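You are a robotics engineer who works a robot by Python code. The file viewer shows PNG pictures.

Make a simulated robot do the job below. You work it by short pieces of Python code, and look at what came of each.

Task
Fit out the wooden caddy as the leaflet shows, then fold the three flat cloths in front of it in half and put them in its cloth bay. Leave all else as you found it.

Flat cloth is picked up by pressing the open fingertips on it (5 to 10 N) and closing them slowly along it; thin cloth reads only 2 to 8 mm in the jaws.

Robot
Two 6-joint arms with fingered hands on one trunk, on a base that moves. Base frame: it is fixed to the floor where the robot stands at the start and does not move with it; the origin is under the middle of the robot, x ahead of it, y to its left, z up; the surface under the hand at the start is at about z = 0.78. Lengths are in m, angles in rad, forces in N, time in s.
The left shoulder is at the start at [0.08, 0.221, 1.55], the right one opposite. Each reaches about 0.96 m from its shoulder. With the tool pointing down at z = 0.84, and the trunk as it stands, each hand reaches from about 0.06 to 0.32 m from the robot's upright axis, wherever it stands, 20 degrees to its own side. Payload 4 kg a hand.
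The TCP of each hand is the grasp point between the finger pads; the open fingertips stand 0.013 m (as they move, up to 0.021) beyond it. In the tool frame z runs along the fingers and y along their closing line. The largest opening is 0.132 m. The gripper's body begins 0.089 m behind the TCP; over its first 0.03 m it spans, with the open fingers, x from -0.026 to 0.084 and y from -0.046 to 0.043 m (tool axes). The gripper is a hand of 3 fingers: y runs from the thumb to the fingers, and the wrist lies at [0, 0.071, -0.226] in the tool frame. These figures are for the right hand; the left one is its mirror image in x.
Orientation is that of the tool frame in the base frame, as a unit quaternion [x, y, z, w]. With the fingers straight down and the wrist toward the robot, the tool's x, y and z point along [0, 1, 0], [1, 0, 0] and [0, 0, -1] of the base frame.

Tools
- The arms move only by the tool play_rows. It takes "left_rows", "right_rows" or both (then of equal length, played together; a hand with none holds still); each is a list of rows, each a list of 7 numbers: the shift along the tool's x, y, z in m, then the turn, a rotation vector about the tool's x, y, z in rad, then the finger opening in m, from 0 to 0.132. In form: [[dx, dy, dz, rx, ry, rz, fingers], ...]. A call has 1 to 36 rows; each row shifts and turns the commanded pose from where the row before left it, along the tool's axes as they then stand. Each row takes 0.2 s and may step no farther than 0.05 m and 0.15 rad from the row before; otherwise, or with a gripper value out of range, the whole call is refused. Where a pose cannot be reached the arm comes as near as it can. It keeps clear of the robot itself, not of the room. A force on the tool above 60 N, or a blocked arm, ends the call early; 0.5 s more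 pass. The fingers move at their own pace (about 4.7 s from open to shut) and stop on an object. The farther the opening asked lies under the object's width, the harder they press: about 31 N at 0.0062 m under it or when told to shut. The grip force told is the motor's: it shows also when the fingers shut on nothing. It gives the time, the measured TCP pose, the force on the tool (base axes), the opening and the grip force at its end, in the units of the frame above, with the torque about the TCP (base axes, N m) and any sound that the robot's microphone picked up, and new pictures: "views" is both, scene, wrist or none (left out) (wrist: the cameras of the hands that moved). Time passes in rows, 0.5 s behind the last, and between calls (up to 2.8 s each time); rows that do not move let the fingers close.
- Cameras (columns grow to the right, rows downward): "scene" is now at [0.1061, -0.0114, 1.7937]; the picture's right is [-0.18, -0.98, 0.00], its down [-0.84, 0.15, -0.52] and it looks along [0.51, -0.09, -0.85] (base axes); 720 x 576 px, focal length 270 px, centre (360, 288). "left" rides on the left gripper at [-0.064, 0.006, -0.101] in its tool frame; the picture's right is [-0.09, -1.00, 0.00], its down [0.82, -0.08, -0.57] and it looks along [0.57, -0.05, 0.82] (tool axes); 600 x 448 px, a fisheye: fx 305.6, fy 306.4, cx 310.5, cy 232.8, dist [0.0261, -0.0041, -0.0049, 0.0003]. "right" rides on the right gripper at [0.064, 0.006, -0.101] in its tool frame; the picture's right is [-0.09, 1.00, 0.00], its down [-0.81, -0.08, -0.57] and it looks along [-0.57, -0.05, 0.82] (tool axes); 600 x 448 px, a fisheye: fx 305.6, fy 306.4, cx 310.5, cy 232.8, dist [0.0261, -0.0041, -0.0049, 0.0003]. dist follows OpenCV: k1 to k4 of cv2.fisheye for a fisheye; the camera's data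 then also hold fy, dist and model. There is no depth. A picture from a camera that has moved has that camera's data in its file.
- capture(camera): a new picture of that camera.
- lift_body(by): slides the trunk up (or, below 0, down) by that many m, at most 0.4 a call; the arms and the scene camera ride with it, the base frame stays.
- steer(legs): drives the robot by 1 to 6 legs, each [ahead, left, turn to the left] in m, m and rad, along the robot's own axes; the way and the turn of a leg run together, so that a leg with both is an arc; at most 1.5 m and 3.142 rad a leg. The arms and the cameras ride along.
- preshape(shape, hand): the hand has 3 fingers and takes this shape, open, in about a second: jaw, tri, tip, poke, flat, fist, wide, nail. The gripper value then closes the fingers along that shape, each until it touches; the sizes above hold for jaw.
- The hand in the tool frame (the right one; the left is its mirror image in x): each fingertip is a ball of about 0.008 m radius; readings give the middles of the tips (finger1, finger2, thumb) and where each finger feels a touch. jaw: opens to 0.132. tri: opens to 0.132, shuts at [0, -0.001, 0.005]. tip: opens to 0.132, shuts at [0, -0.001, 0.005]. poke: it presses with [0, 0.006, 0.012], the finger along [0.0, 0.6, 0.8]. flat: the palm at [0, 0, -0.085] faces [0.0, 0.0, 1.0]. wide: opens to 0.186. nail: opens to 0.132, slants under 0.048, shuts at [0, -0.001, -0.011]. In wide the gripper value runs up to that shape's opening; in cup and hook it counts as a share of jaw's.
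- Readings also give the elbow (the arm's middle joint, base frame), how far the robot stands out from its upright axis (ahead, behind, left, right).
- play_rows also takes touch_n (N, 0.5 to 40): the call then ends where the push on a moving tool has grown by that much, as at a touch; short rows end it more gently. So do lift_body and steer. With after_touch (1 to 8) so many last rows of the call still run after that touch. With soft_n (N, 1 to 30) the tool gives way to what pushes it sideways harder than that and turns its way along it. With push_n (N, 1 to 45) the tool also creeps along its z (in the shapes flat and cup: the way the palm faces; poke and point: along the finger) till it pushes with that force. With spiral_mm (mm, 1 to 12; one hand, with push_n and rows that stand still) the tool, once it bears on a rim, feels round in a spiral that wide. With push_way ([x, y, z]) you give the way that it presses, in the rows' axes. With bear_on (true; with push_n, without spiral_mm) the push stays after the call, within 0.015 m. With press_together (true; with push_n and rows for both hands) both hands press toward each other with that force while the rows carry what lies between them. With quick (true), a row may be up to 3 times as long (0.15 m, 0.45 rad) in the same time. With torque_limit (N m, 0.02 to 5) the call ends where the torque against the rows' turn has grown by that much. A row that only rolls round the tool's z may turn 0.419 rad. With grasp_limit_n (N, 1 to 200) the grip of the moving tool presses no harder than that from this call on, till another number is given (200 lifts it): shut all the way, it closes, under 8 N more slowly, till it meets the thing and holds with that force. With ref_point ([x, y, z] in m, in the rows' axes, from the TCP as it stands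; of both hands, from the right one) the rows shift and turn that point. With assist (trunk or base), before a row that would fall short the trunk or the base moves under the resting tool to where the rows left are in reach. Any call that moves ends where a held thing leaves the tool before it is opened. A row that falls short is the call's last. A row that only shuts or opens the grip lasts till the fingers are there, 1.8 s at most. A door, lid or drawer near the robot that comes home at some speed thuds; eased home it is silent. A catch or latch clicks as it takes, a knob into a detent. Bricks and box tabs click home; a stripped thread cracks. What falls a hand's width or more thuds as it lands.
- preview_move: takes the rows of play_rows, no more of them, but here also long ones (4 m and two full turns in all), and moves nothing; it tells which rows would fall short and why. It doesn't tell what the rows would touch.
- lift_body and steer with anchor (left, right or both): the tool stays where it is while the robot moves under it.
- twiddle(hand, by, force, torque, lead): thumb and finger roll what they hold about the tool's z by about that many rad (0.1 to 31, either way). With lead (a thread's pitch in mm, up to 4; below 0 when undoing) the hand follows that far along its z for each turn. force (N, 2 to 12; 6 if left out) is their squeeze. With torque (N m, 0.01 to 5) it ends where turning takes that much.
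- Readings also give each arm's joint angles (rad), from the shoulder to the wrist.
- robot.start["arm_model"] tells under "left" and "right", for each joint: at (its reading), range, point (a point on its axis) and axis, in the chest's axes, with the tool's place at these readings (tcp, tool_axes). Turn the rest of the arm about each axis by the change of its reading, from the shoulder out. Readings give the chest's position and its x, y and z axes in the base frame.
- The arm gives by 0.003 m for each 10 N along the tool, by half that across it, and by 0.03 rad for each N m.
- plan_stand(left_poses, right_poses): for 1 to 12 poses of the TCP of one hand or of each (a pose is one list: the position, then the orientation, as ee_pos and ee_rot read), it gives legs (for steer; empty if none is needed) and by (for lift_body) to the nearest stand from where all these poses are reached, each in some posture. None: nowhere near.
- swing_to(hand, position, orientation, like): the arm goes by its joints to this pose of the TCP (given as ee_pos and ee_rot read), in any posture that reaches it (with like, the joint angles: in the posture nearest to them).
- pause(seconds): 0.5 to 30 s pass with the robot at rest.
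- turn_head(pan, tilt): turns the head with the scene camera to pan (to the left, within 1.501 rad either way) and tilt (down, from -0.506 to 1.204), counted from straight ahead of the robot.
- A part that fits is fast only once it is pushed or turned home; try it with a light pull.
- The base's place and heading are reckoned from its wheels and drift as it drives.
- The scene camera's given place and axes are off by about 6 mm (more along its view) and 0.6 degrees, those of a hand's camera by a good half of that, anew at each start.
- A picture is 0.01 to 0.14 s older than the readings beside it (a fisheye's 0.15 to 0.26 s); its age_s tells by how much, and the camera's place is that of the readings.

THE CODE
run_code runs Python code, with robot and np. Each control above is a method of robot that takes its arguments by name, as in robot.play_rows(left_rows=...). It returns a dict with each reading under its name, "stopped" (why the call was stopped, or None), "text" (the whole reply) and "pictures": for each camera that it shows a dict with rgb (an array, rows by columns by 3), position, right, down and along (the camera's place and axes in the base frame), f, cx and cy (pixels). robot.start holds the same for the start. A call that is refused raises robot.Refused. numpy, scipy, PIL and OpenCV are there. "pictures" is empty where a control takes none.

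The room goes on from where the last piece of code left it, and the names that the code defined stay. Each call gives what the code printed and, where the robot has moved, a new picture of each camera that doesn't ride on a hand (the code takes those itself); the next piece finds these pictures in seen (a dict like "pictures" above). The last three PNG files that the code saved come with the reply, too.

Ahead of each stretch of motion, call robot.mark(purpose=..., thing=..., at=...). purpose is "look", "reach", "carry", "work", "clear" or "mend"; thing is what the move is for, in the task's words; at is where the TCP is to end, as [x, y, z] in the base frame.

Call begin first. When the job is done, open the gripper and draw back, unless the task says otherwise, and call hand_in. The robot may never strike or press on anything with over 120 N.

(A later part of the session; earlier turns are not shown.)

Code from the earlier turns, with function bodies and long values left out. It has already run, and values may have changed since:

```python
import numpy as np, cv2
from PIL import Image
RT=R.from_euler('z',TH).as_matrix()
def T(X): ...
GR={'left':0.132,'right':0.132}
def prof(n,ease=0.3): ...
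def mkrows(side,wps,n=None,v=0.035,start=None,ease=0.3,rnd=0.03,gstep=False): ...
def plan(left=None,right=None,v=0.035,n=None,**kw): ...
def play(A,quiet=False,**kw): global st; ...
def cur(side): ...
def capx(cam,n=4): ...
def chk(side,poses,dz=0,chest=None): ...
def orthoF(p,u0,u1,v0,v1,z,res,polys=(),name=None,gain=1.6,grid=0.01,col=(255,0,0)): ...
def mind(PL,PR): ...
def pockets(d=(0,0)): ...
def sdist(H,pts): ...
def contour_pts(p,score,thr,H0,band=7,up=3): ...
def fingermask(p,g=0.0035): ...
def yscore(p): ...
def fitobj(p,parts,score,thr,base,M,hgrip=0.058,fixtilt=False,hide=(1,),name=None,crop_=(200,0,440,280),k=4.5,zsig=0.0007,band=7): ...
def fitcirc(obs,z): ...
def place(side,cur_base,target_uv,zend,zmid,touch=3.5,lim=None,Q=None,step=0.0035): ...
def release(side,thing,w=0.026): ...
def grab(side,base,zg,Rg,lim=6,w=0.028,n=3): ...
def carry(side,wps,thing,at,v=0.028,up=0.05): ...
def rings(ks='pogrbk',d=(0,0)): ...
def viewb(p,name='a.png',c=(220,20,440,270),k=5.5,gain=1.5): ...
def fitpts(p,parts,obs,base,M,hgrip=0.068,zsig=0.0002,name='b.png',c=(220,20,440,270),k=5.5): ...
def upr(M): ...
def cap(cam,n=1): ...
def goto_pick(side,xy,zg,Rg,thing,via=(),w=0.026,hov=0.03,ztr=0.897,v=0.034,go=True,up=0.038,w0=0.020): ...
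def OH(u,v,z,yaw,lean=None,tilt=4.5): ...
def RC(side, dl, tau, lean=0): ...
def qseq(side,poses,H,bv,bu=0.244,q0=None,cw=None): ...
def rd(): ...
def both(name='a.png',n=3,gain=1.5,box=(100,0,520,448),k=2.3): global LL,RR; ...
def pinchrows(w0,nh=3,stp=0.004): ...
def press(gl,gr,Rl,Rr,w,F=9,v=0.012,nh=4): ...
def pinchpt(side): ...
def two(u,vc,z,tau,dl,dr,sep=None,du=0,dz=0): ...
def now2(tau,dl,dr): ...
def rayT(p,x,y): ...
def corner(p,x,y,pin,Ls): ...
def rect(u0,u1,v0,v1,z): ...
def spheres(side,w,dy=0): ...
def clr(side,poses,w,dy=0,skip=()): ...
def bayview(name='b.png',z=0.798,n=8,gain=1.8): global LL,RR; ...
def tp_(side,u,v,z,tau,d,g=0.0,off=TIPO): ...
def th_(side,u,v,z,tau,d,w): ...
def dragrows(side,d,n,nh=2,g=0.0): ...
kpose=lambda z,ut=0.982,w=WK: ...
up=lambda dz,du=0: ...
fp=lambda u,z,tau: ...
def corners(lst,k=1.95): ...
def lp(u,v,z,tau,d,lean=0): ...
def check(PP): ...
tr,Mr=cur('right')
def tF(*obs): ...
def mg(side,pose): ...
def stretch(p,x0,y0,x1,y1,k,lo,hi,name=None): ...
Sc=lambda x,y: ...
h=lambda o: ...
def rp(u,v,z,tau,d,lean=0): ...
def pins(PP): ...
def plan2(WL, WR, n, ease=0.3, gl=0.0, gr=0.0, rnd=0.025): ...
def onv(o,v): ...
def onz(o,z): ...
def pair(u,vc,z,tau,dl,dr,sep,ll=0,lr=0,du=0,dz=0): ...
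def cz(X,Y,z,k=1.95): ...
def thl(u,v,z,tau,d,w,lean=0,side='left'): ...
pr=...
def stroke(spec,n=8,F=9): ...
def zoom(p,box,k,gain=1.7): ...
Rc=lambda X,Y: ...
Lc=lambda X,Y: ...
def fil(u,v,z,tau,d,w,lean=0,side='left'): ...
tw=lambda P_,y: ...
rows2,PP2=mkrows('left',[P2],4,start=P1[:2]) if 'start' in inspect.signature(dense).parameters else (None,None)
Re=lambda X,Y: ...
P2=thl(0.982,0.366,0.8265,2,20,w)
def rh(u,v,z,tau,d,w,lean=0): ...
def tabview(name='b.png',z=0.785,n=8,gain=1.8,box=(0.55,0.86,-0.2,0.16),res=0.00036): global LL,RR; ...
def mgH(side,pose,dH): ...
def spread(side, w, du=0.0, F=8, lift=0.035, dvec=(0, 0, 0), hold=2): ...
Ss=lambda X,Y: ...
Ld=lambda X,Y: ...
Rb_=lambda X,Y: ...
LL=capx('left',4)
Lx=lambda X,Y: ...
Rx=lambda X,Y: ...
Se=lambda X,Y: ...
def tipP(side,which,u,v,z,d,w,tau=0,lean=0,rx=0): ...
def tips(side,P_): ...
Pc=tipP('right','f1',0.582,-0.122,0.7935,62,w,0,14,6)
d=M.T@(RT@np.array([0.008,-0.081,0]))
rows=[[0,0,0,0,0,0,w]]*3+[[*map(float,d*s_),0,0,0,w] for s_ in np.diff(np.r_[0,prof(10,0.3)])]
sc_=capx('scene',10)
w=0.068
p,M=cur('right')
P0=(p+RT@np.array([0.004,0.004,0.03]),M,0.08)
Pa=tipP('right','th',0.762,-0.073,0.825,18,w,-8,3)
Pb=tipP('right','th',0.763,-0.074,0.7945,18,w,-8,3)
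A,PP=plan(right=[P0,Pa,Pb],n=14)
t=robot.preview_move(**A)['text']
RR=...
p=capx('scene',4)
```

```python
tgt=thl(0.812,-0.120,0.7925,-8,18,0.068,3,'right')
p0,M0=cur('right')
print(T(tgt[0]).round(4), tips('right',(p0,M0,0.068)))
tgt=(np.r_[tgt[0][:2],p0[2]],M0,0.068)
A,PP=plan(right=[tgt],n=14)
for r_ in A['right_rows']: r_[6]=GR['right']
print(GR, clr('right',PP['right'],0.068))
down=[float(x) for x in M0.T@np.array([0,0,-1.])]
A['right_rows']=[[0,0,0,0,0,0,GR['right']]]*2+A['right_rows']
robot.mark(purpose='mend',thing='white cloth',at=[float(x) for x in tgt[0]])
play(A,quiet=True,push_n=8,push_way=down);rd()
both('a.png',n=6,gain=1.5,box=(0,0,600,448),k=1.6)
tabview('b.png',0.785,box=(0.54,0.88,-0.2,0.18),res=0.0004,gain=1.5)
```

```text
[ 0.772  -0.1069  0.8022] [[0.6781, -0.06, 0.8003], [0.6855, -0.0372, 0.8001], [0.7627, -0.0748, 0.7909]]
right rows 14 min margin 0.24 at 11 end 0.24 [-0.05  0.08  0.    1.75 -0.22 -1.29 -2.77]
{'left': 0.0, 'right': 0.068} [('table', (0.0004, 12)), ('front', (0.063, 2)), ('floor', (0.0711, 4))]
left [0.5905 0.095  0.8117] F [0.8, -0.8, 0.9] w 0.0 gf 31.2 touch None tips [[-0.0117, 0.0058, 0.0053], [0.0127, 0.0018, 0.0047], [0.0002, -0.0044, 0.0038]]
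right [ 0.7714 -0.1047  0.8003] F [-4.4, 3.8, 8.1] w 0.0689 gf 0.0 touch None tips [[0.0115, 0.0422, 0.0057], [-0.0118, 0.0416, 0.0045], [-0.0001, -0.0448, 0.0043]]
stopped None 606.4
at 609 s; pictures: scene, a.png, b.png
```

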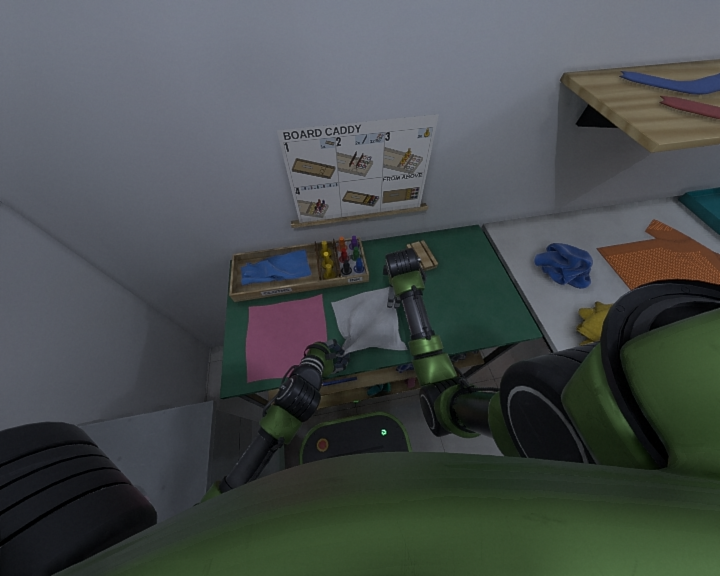

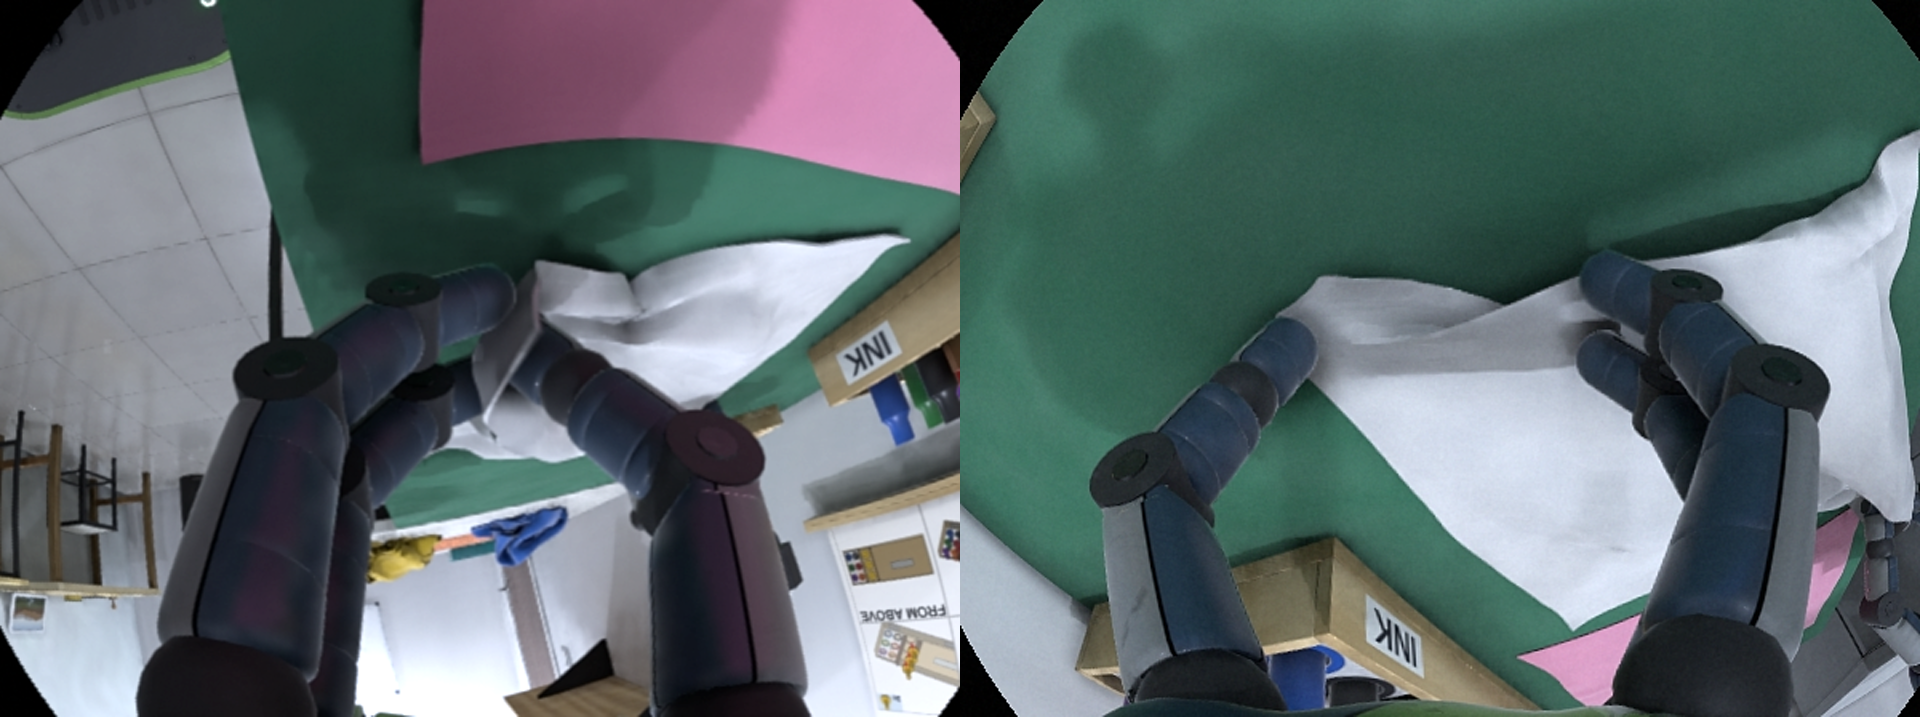

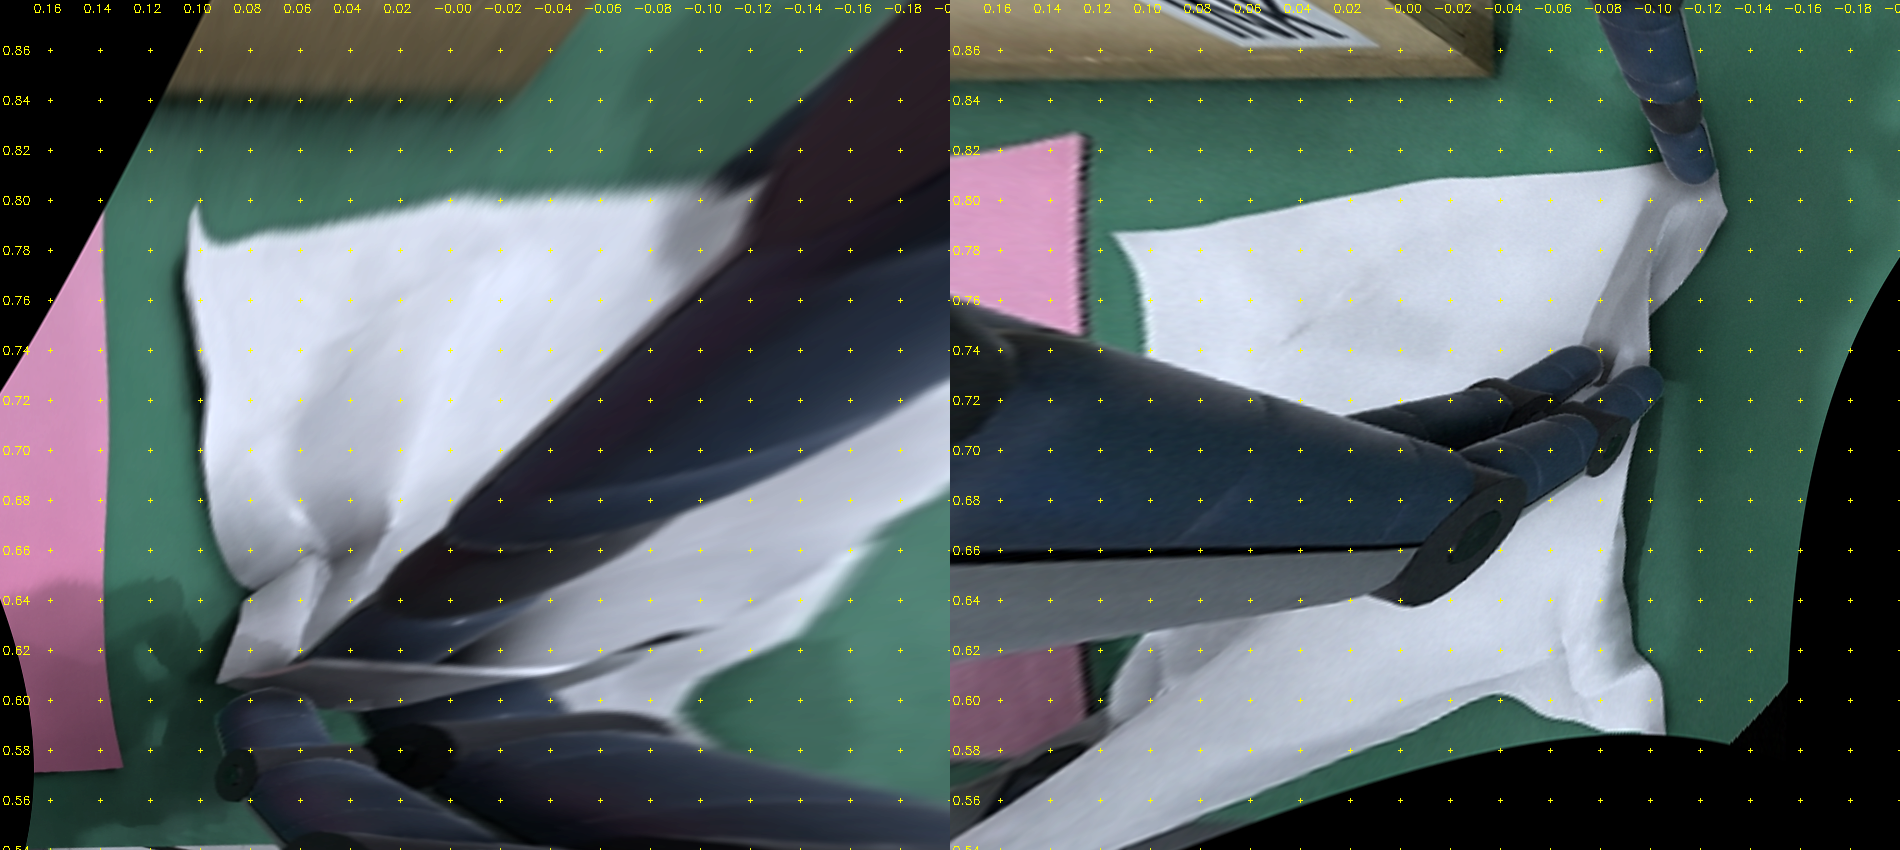

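```python
p=capx('scene',10)
a=orthoF(p,0.53,0.88,-0.2,0.2,0.785,0.0004,gain=2.2,grid=0.02)
Image.fromarray(a).save('a.png')
zl=zoom(LL,(220,130,520,330),4,1.8);zr=zoom(RR,(440,60,600,400),3,1.6)
Image.fromarray(zl).save('b.png');Image.fromarray(zr).save('c.png')
```

```text
at 612 s; pictures: a.png, b.png, c.png
```

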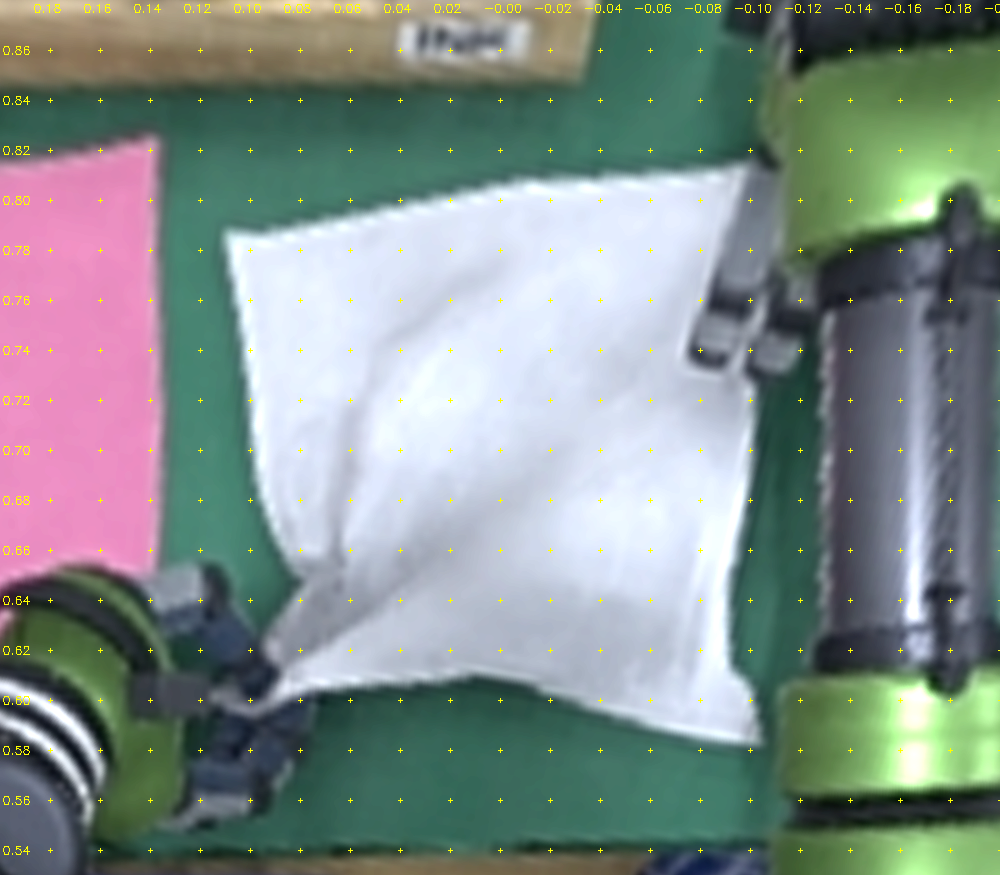

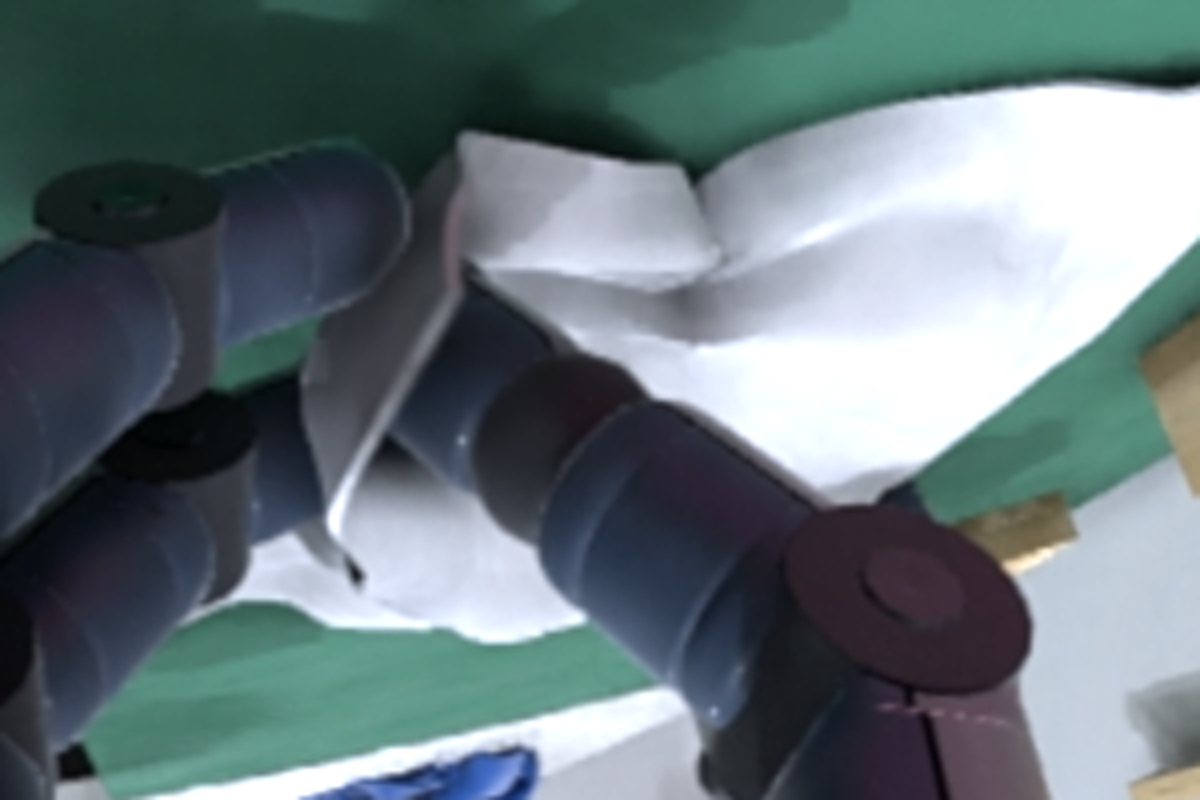

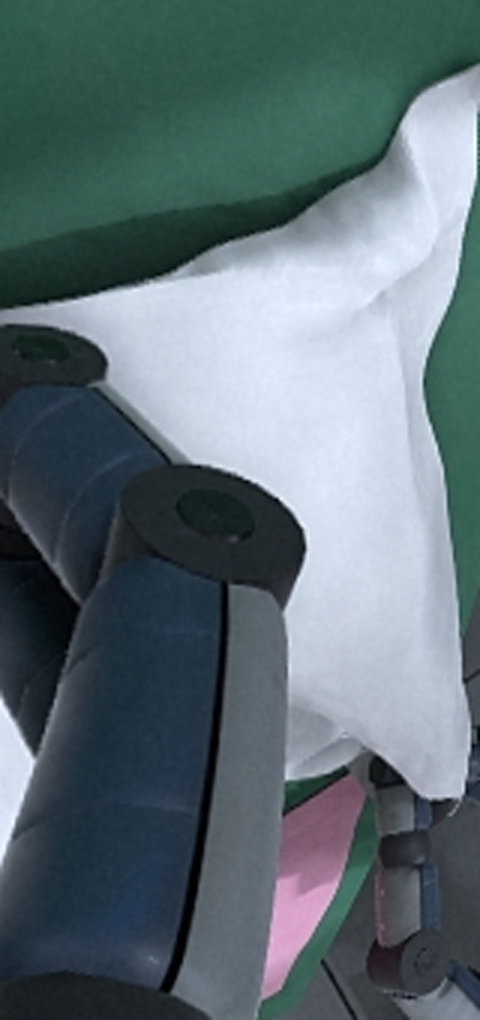

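```python
pl,Ml=cur('left');print(tips('left',(pl,Ml,0.0)))
wps=[thl(0.601,0.088,0.803,4,5,0.034,22),thl(0.592,0.096,0.7935,-7,5,0.034,14),thl(0.568,0.116,0.7935,-8,5,0.034,12)]
for w_ in wps: print(T(w_[0]).round(4),tips('left',w_))
A,PP=plan(left=wps,n=16,rnd=0.008)
for i,r_ in enumerate(A['left_rows']): r_[6]=0.034
print(clr('left',PP['left'],0.034))
wps2=[thl(0.57,0.116,0.83,-8,6,0.05,10),thl(0.74,0.102,0.835,-8,8,0.068,4),thl(0.774,0.098,0.812,-8,8,0.068,3)]
rows2,P2=mkrows('left',wps2,14,start=wps[-1]);print(chk('left',P2)[0].min(),clr('left',P2,0.068))
pr,Mr=cur('right');print(mind(PP['left']+P2,[(pr,Mr)]*30))
print(robot.preview_move(left_rows=A['left_rows']+rows2)['text'][:200])
```

```text
[[0.5848, 0.1022, 0.7991], [0.5833, 0.0815, 0.8112], [0.6005, 0.094, 0.8108]]
[0.5748 0.0872 0.8049] [[0.5493, 0.0942, 0.7939], [0.5506, 0.0721, 0.8031], [0.601, 0.088, 0.803]]
[0.5667 0.0947 0.8005] [[0.5396, 0.1029, 0.796], [0.5423, 0.0797, 0.8015], [0.592, 0.096, 0.7935]]
[0.5428 0.1146 0.801 ] [[0.5157, 0.123, 0.7973], [0.5184, 0.0996, 0.802], [0.568, 0.116, 0.7935]]
left rows 16 min margin 0.4 at 15 end 0.4 [-0.76 -0.35  0.    2.16 -0.31 -1.31 -2.22]
[('table', (0.003, 12)), ('front', (0.2069, 0)), ('floor', (0.2128, 10))]
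Traceback (most recent call last):
  File "code306", line 8, in <module>
    rows2,P2=mkrows('left',wps2,14,start=wps[-1]);print(chk('left',P2)[0].min(),clr('left',P2,0.068))
             ~~~~~~^^^^^^^^^^^^^^^^^^^^^^^^^^^^^^
  File "code11", line 32, in mkrows
    s,X,sl,L,G=dense(side,wps,start,rnd)
               ~~~~~^^^^^^^^^^^^^^^^^^^^
  File "code11", line 9, in dense
    p0,R0_=start if start is not None else cur(side)
    ^^^^^^
ValueError: too many values to unpack (expected 2)
at 615 s; pictures: none, as the robot has not moved
```

```python
rows2,P2=mkrows('left',wps2,14,start=wps[-1][:2]);print(chk('left',P2)[0].min(),clr('left',P2,0.068))
for r_ in rows2: r_[6]=0.068
rows2[0][6]=rows2[1][6]=rows2[2][6]=0.034
pr,Mr=cur('right');md=mind(PP['left']+P2,[(pr,Mr)]*30);print(md)
tx=robot.preview_move(left_rows=A['left_rows']+rows2)['text'];print(tx[:200])
if tx.startswith('every') and md.min()>=0.14:
    robot.mark(purpose='mend',thing='white cloth',at=[float(x) for x in wps2[-1][0]])
    play({'left_rows':A['left_rows']+rows2},quiet=True);rd()
    p=capx('scene',8);a=orthoF(p,0.53,0.88,-0.2,0.2,0.785,0.0004,gain=2.2,grid=0.02);Image.fromarray(a).save('c.png')
    both('a.png',n=6,gain=1.5,box=(0,0,600,448),k=1.6)
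    tabview('b.png',0.785,box=(0.54,0.88,-0.2,0.18),res=0.0004,gain=1.5)
```

```text
0.33 [('table', (0.0065, 0)), ('front', (0.0416, 13)), ('div', (0.0498, 13))]
[0.27 0.27 0.27 0.26 0.26 0.26 0.25 0.25 0.25 0.24 0.24 0.24 0.25 0.25 0.25 0.25 0.25 0.25 0.24 0.24 0.23 0.22 0.22 0.21 0.21 0.2  0.2  0.19 0.19 0.19]
every row is in reach
left fingertips at the last pose, as now bent (base frame): [[0.713, 0.169, 0.815], [0.722, 0.146, 0.817], [0.726, 0.159, 0.816]]
left [0.7327 0.0903 0.8212] F [-0.1, -0.8, 1.1] w 0.0669 gf 0.1 touch None tips [[-0.0121, 0.0415, 0.005], [0.0122, 0.0416, 0.0063], [-0.0002, -0.0433, 0.0043]]
right [ 0.7723 -0.1056  0.7999] F [-2.4, 3.5, 7.6] w 0.0682 gf 0.1 touch None tips [[0.0119, 0.0419, 0.0061], [-0.0118, 0.0416, 0.0045], [-0.0005, -0.0431, 0.0039]]
stopped None 625.2
at 625 s; pictures: scene, c.png, a.png, b.png
```

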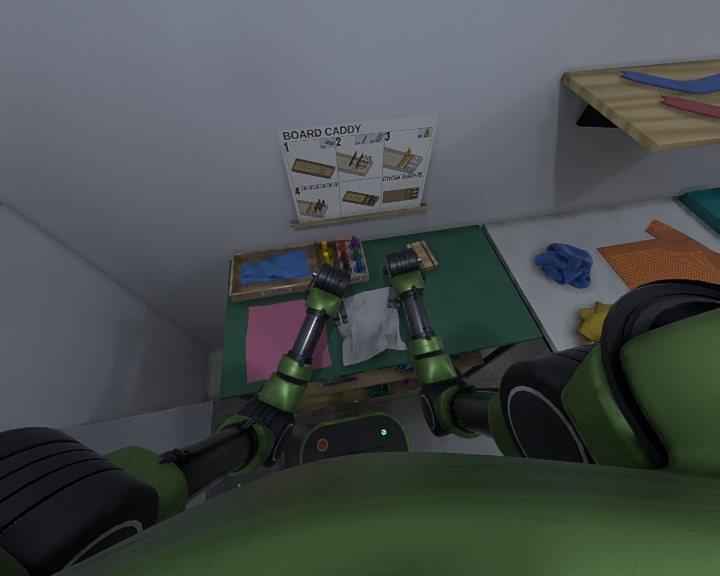

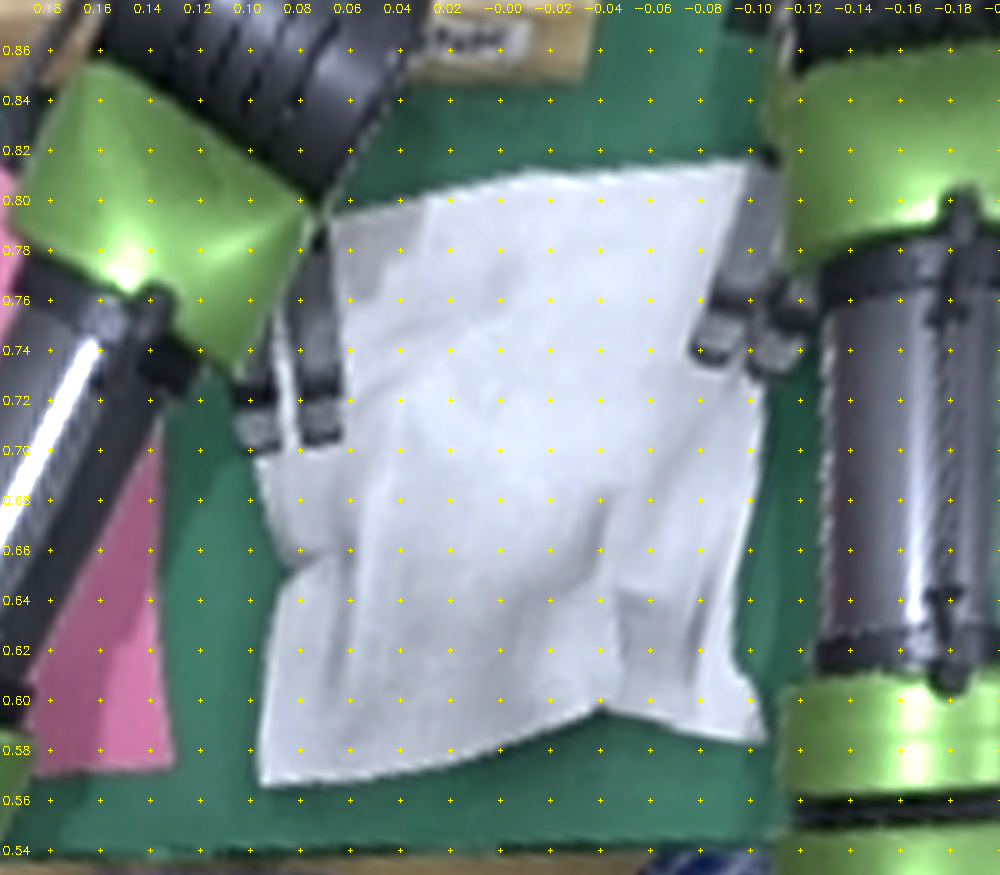

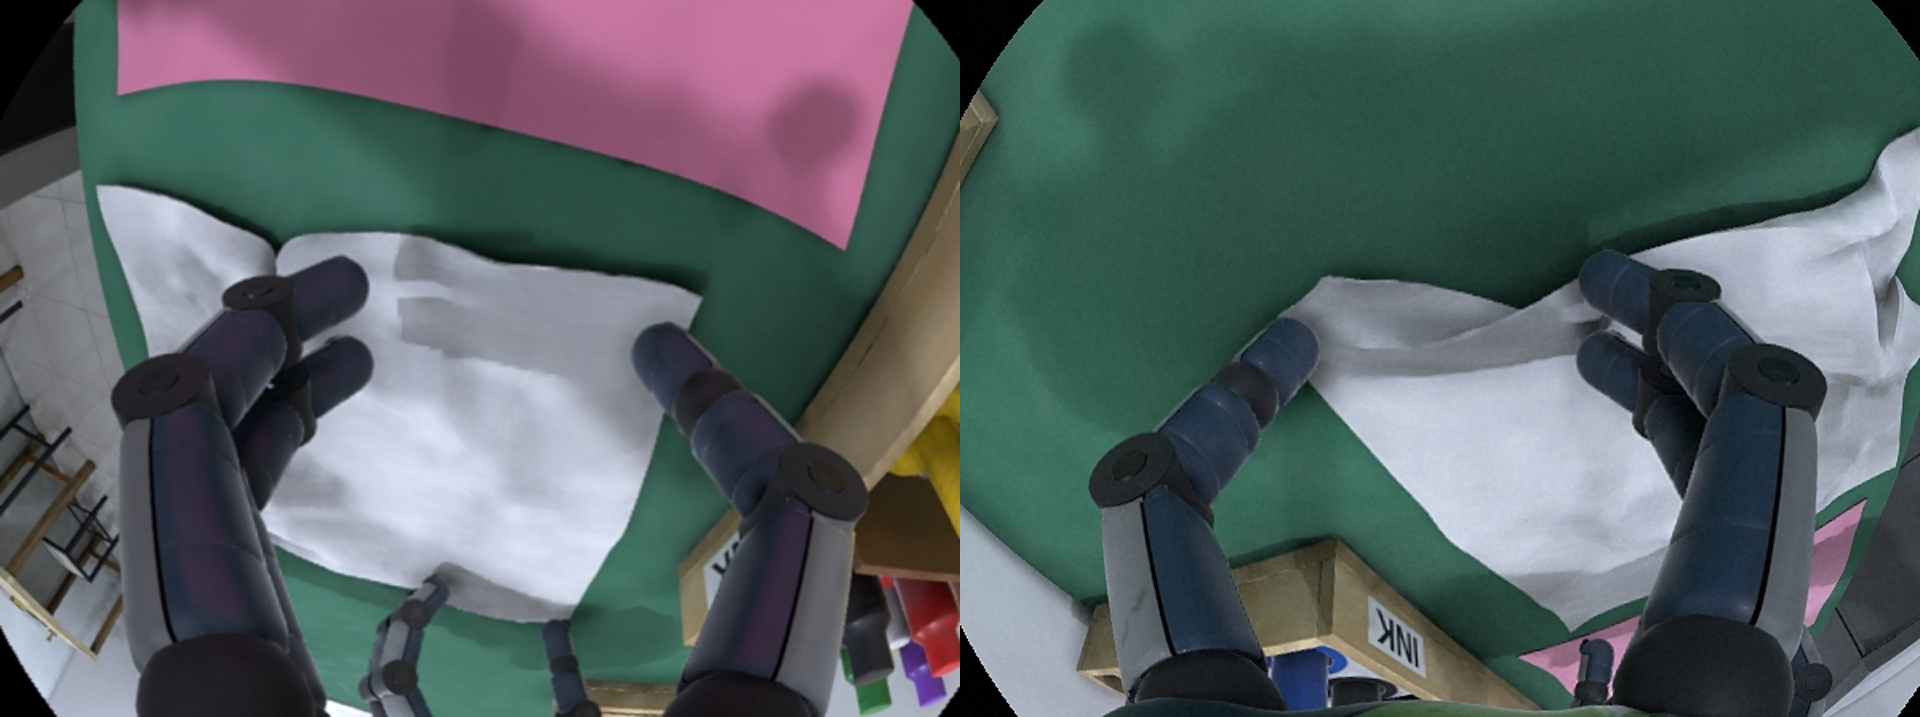

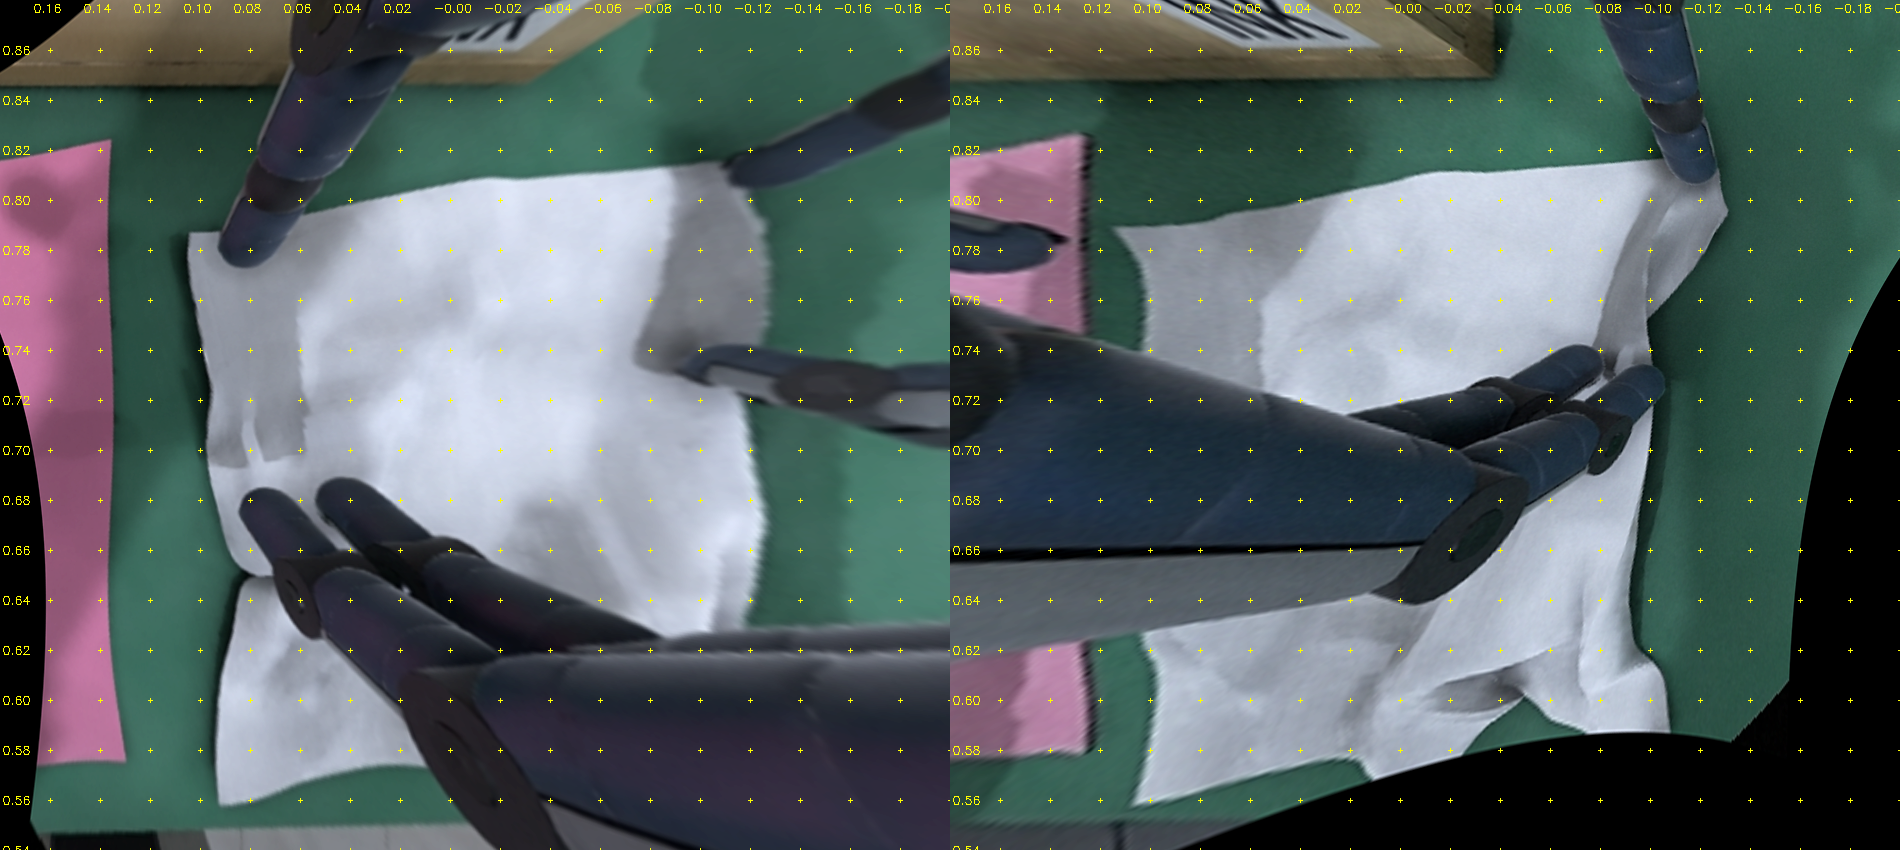

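```python
pr,Mr=cur('right')
wr=[(pr+[0,0,0.022],Mr,0.068),thl(0.74,-0.11,0.83,-8,18,0.068,3,'right'),thl(0.60,-0.096,0.825,-8,16,0.068,3,'right'),thl(0.594,-0.094,0.806,-8,16,0.068,3,'right')]
wl=[thl(0.777,0.093,0.7945,-8,8,0.068,3)]
A,PP=plan(left=wl,right=wr,n=14,rnd=0.02)
for s_ in A:
    for r_ in A[s_]: r_[6]=0.068
check(PP);print(clr('right',PP['right'],0.068))
e=thl(0.570,-0.128,0.7925,-8,16,0.068,3,'right');print(chk('right',[e[:2]]))
tx=robot.preview_move(**A)['text'];print(tx[:100])
if tx.startswith('every'):
    robot.mark(purpose='mend',thing='white cloth',at=[float(x) for x in wr[-1][0]])
    play(A,quiet=True);rd()
    both('a.png',n=6,gain=1.5,box=(0,0,600,448),k=1.6)
    tabview('b.png',0.785,box=(0.54,0.88,-0.2,0.18),res=0.0004,gain=1.5)
```

```text
left rows 14 min margin 0.54 at 0 end 0.56 [-0.57  0.18  0.    1.65 -0.34 -1.37 -2.44]
right rows 14 min margin 0.22 at 2 end 0.25 [-0.21 -0.5   0.    2.31 -0.26 -1.31 -2.63]
left [0.54 0.54 0.54 0.55 0.55 0.55 0.55 0.55 0.56 0.56 0.56 0.56 0.56 0.56] dq 0.0 [-0.57  0.18  0.    1.65 -0.34 -1.37 -2.44]
right [0.23 0.23 0.22 0.23 0.24 0.25 0.25 0.26 0.28 0.28 0.24 0.22 0.24 0.25] dq 0.08 [-0.21 -0.5   0.    2.31 -0.26 -1.31 -2.63]
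arms [0.19 0.19 0.18 0.18 0.18 0.18 0.19 0.19 0.2  0.21 0.22 0.23 0.23 0.23]
[('table', (0.0068, 0)), ('stand', (0.0755, 0)), ('front', (0.0805, 0))]
(array([0.22]), array([-0.05, -0.59,  0.  ,  2.32, -0.18, -1.2 , -2.78]))
every row is in reach
left fingertips at the last pose, as now bent (base frame): [[0.682, 0.157, 0.
left [0.7356 0.0863 0.8042] F [0.8, -0.4, 1.8] w 0.0669 gf 0.1 touch None tips [[-0.0121, 0.0415, 0.005], [0.0122, 0.0416, 0.0063], [-0.0002, -0.0433, 0.0043]]
right [ 0.5536 -0.0839  0.816 ] F [1.3, -0.1, 1.0] w 0.0673 gf 0.1 touch None tips [[0.0113, 0.0425, 0.0053], [-0.0118, 0.0416, 0.0045], [-0.0005, -0.0431, 0.0039]]
stopped None 628.6
at 629 s; pictures: scene, a.png, b.png
```

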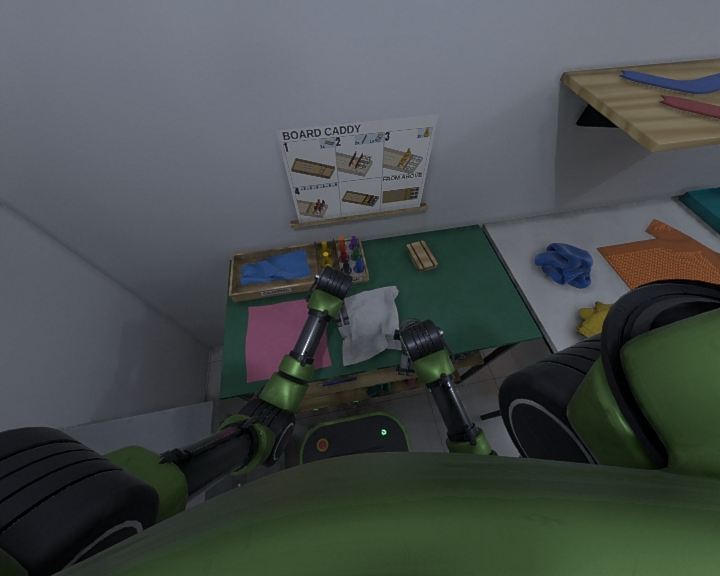

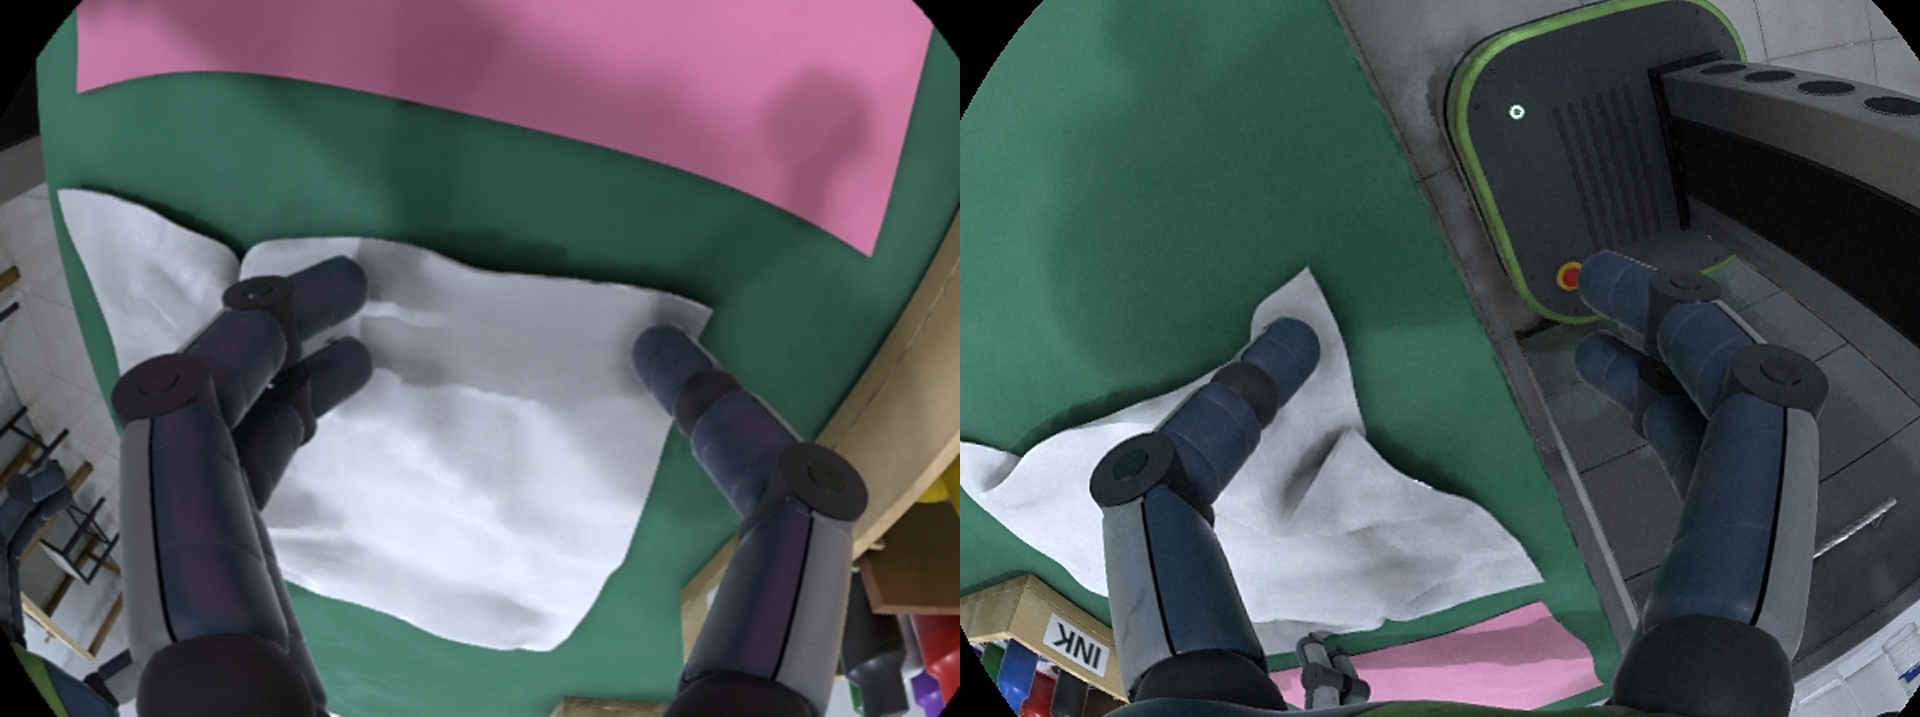

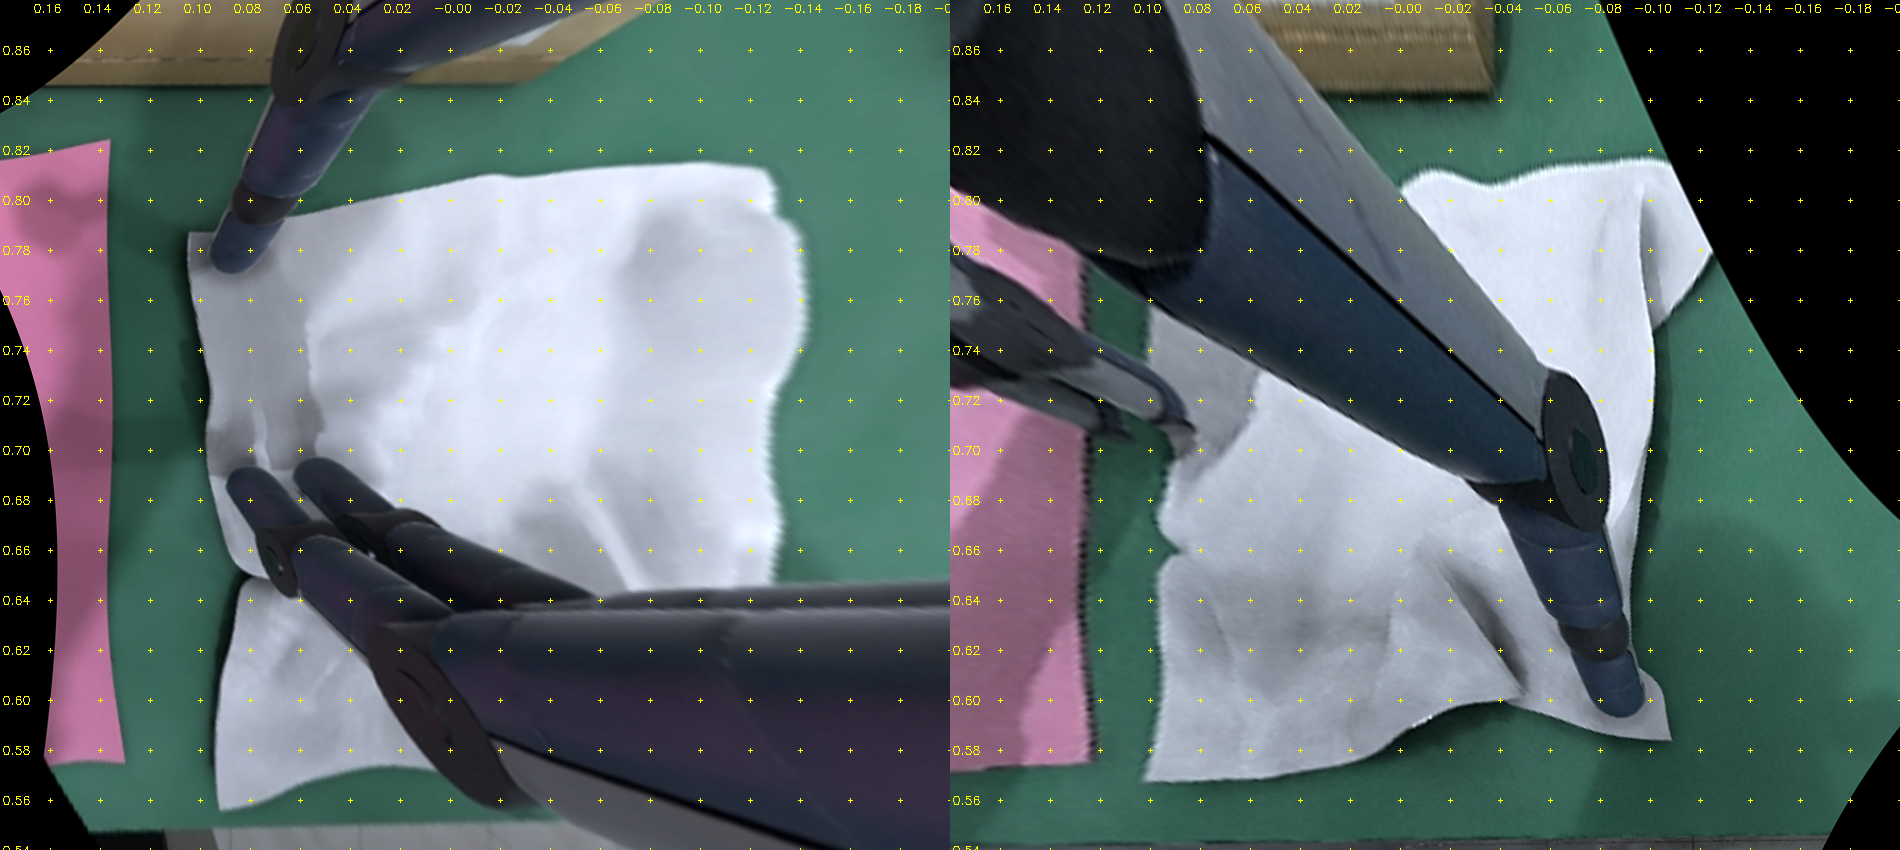

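```python
gl=thl(0.7765,0.093,0.7915,-8,8,0.068,3);gr=thl(0.595,-0.096,0.7915,-8,16,0.068,3,'right')
A,PP=plan(left=[gl],right=[gr],n=4)
for s_ in A:
    for r_ in A[s_]: r_[6]=0.068
el=thl(0.804,0.113,0.7915,-8,8,0.068,3);er=thl(0.573,-0.129,0.7915,-8,16,0.068,3,'right')
robot.mark(purpose='mend',thing='white cloth',at=[float(x) for x in er[0]])
play(A,quiet=True)
z7=[0,0,0,0,0,0,0.068]
B={}
for s_,a_,b_ in (('left',gl,el),('right',gr,er)):
    rows,_=mkrows(s_,[b_],10,start=a_[:2])
    for r_ in rows: r_[6]=0.068
    B[s_+'_rows']=[z7]*3+rows
play(B,quiet=True,push_n=8);rd()
p=capx('scene',8);a=orthoF(p,0.53,0.88,-0.2,0.2,0.785,0.0004,gain=2.2,grid=0.02);Image.fromarray(a).save('c.png')
both('a.png',n=6,gain=1.5,box=(0,0,600,448),k=1.6)
tabview('b.png',0.785,box=(0.54,0.88,-0.2,0.18),res=0.0004,gain=1.5)
```

```text
left rows 4 min margin 0.56 at 0 end 0.57 [-0.56  0.17  0.    1.65 -0.34 -1.36 -2.44]
right rows 4 min margin 0.26 at 0 end 0.29 [-0.21 -0.5   0.    2.27 -0.26 -1.27 -2.63]
left [0.76   0.1058 0.8006] F [-5.1, -4.3, 10.0] w 0.0678 gf 0.1 touch None tips [[-0.0121, 0.0415, 0.005], [0.0122, 0.0416, 0.0063], [-0.0005, -0.044, 0.0037]]
right [ 0.5324 -0.1159  0.7993] F [2.9, 3.6, 6.6] w 0.0675 gf 0.1 touch [None, None, [0.0046, -0.0473, 0.014]] tips [[0.0113, 0.0425, 0.0053], [-0.0118, 0.0416, 0.0045], [-0.0005, -0.0431, 0.0039]]
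stopped None 633.7
at 634 s; pictures: scene, c.png, a.png, b.png
```

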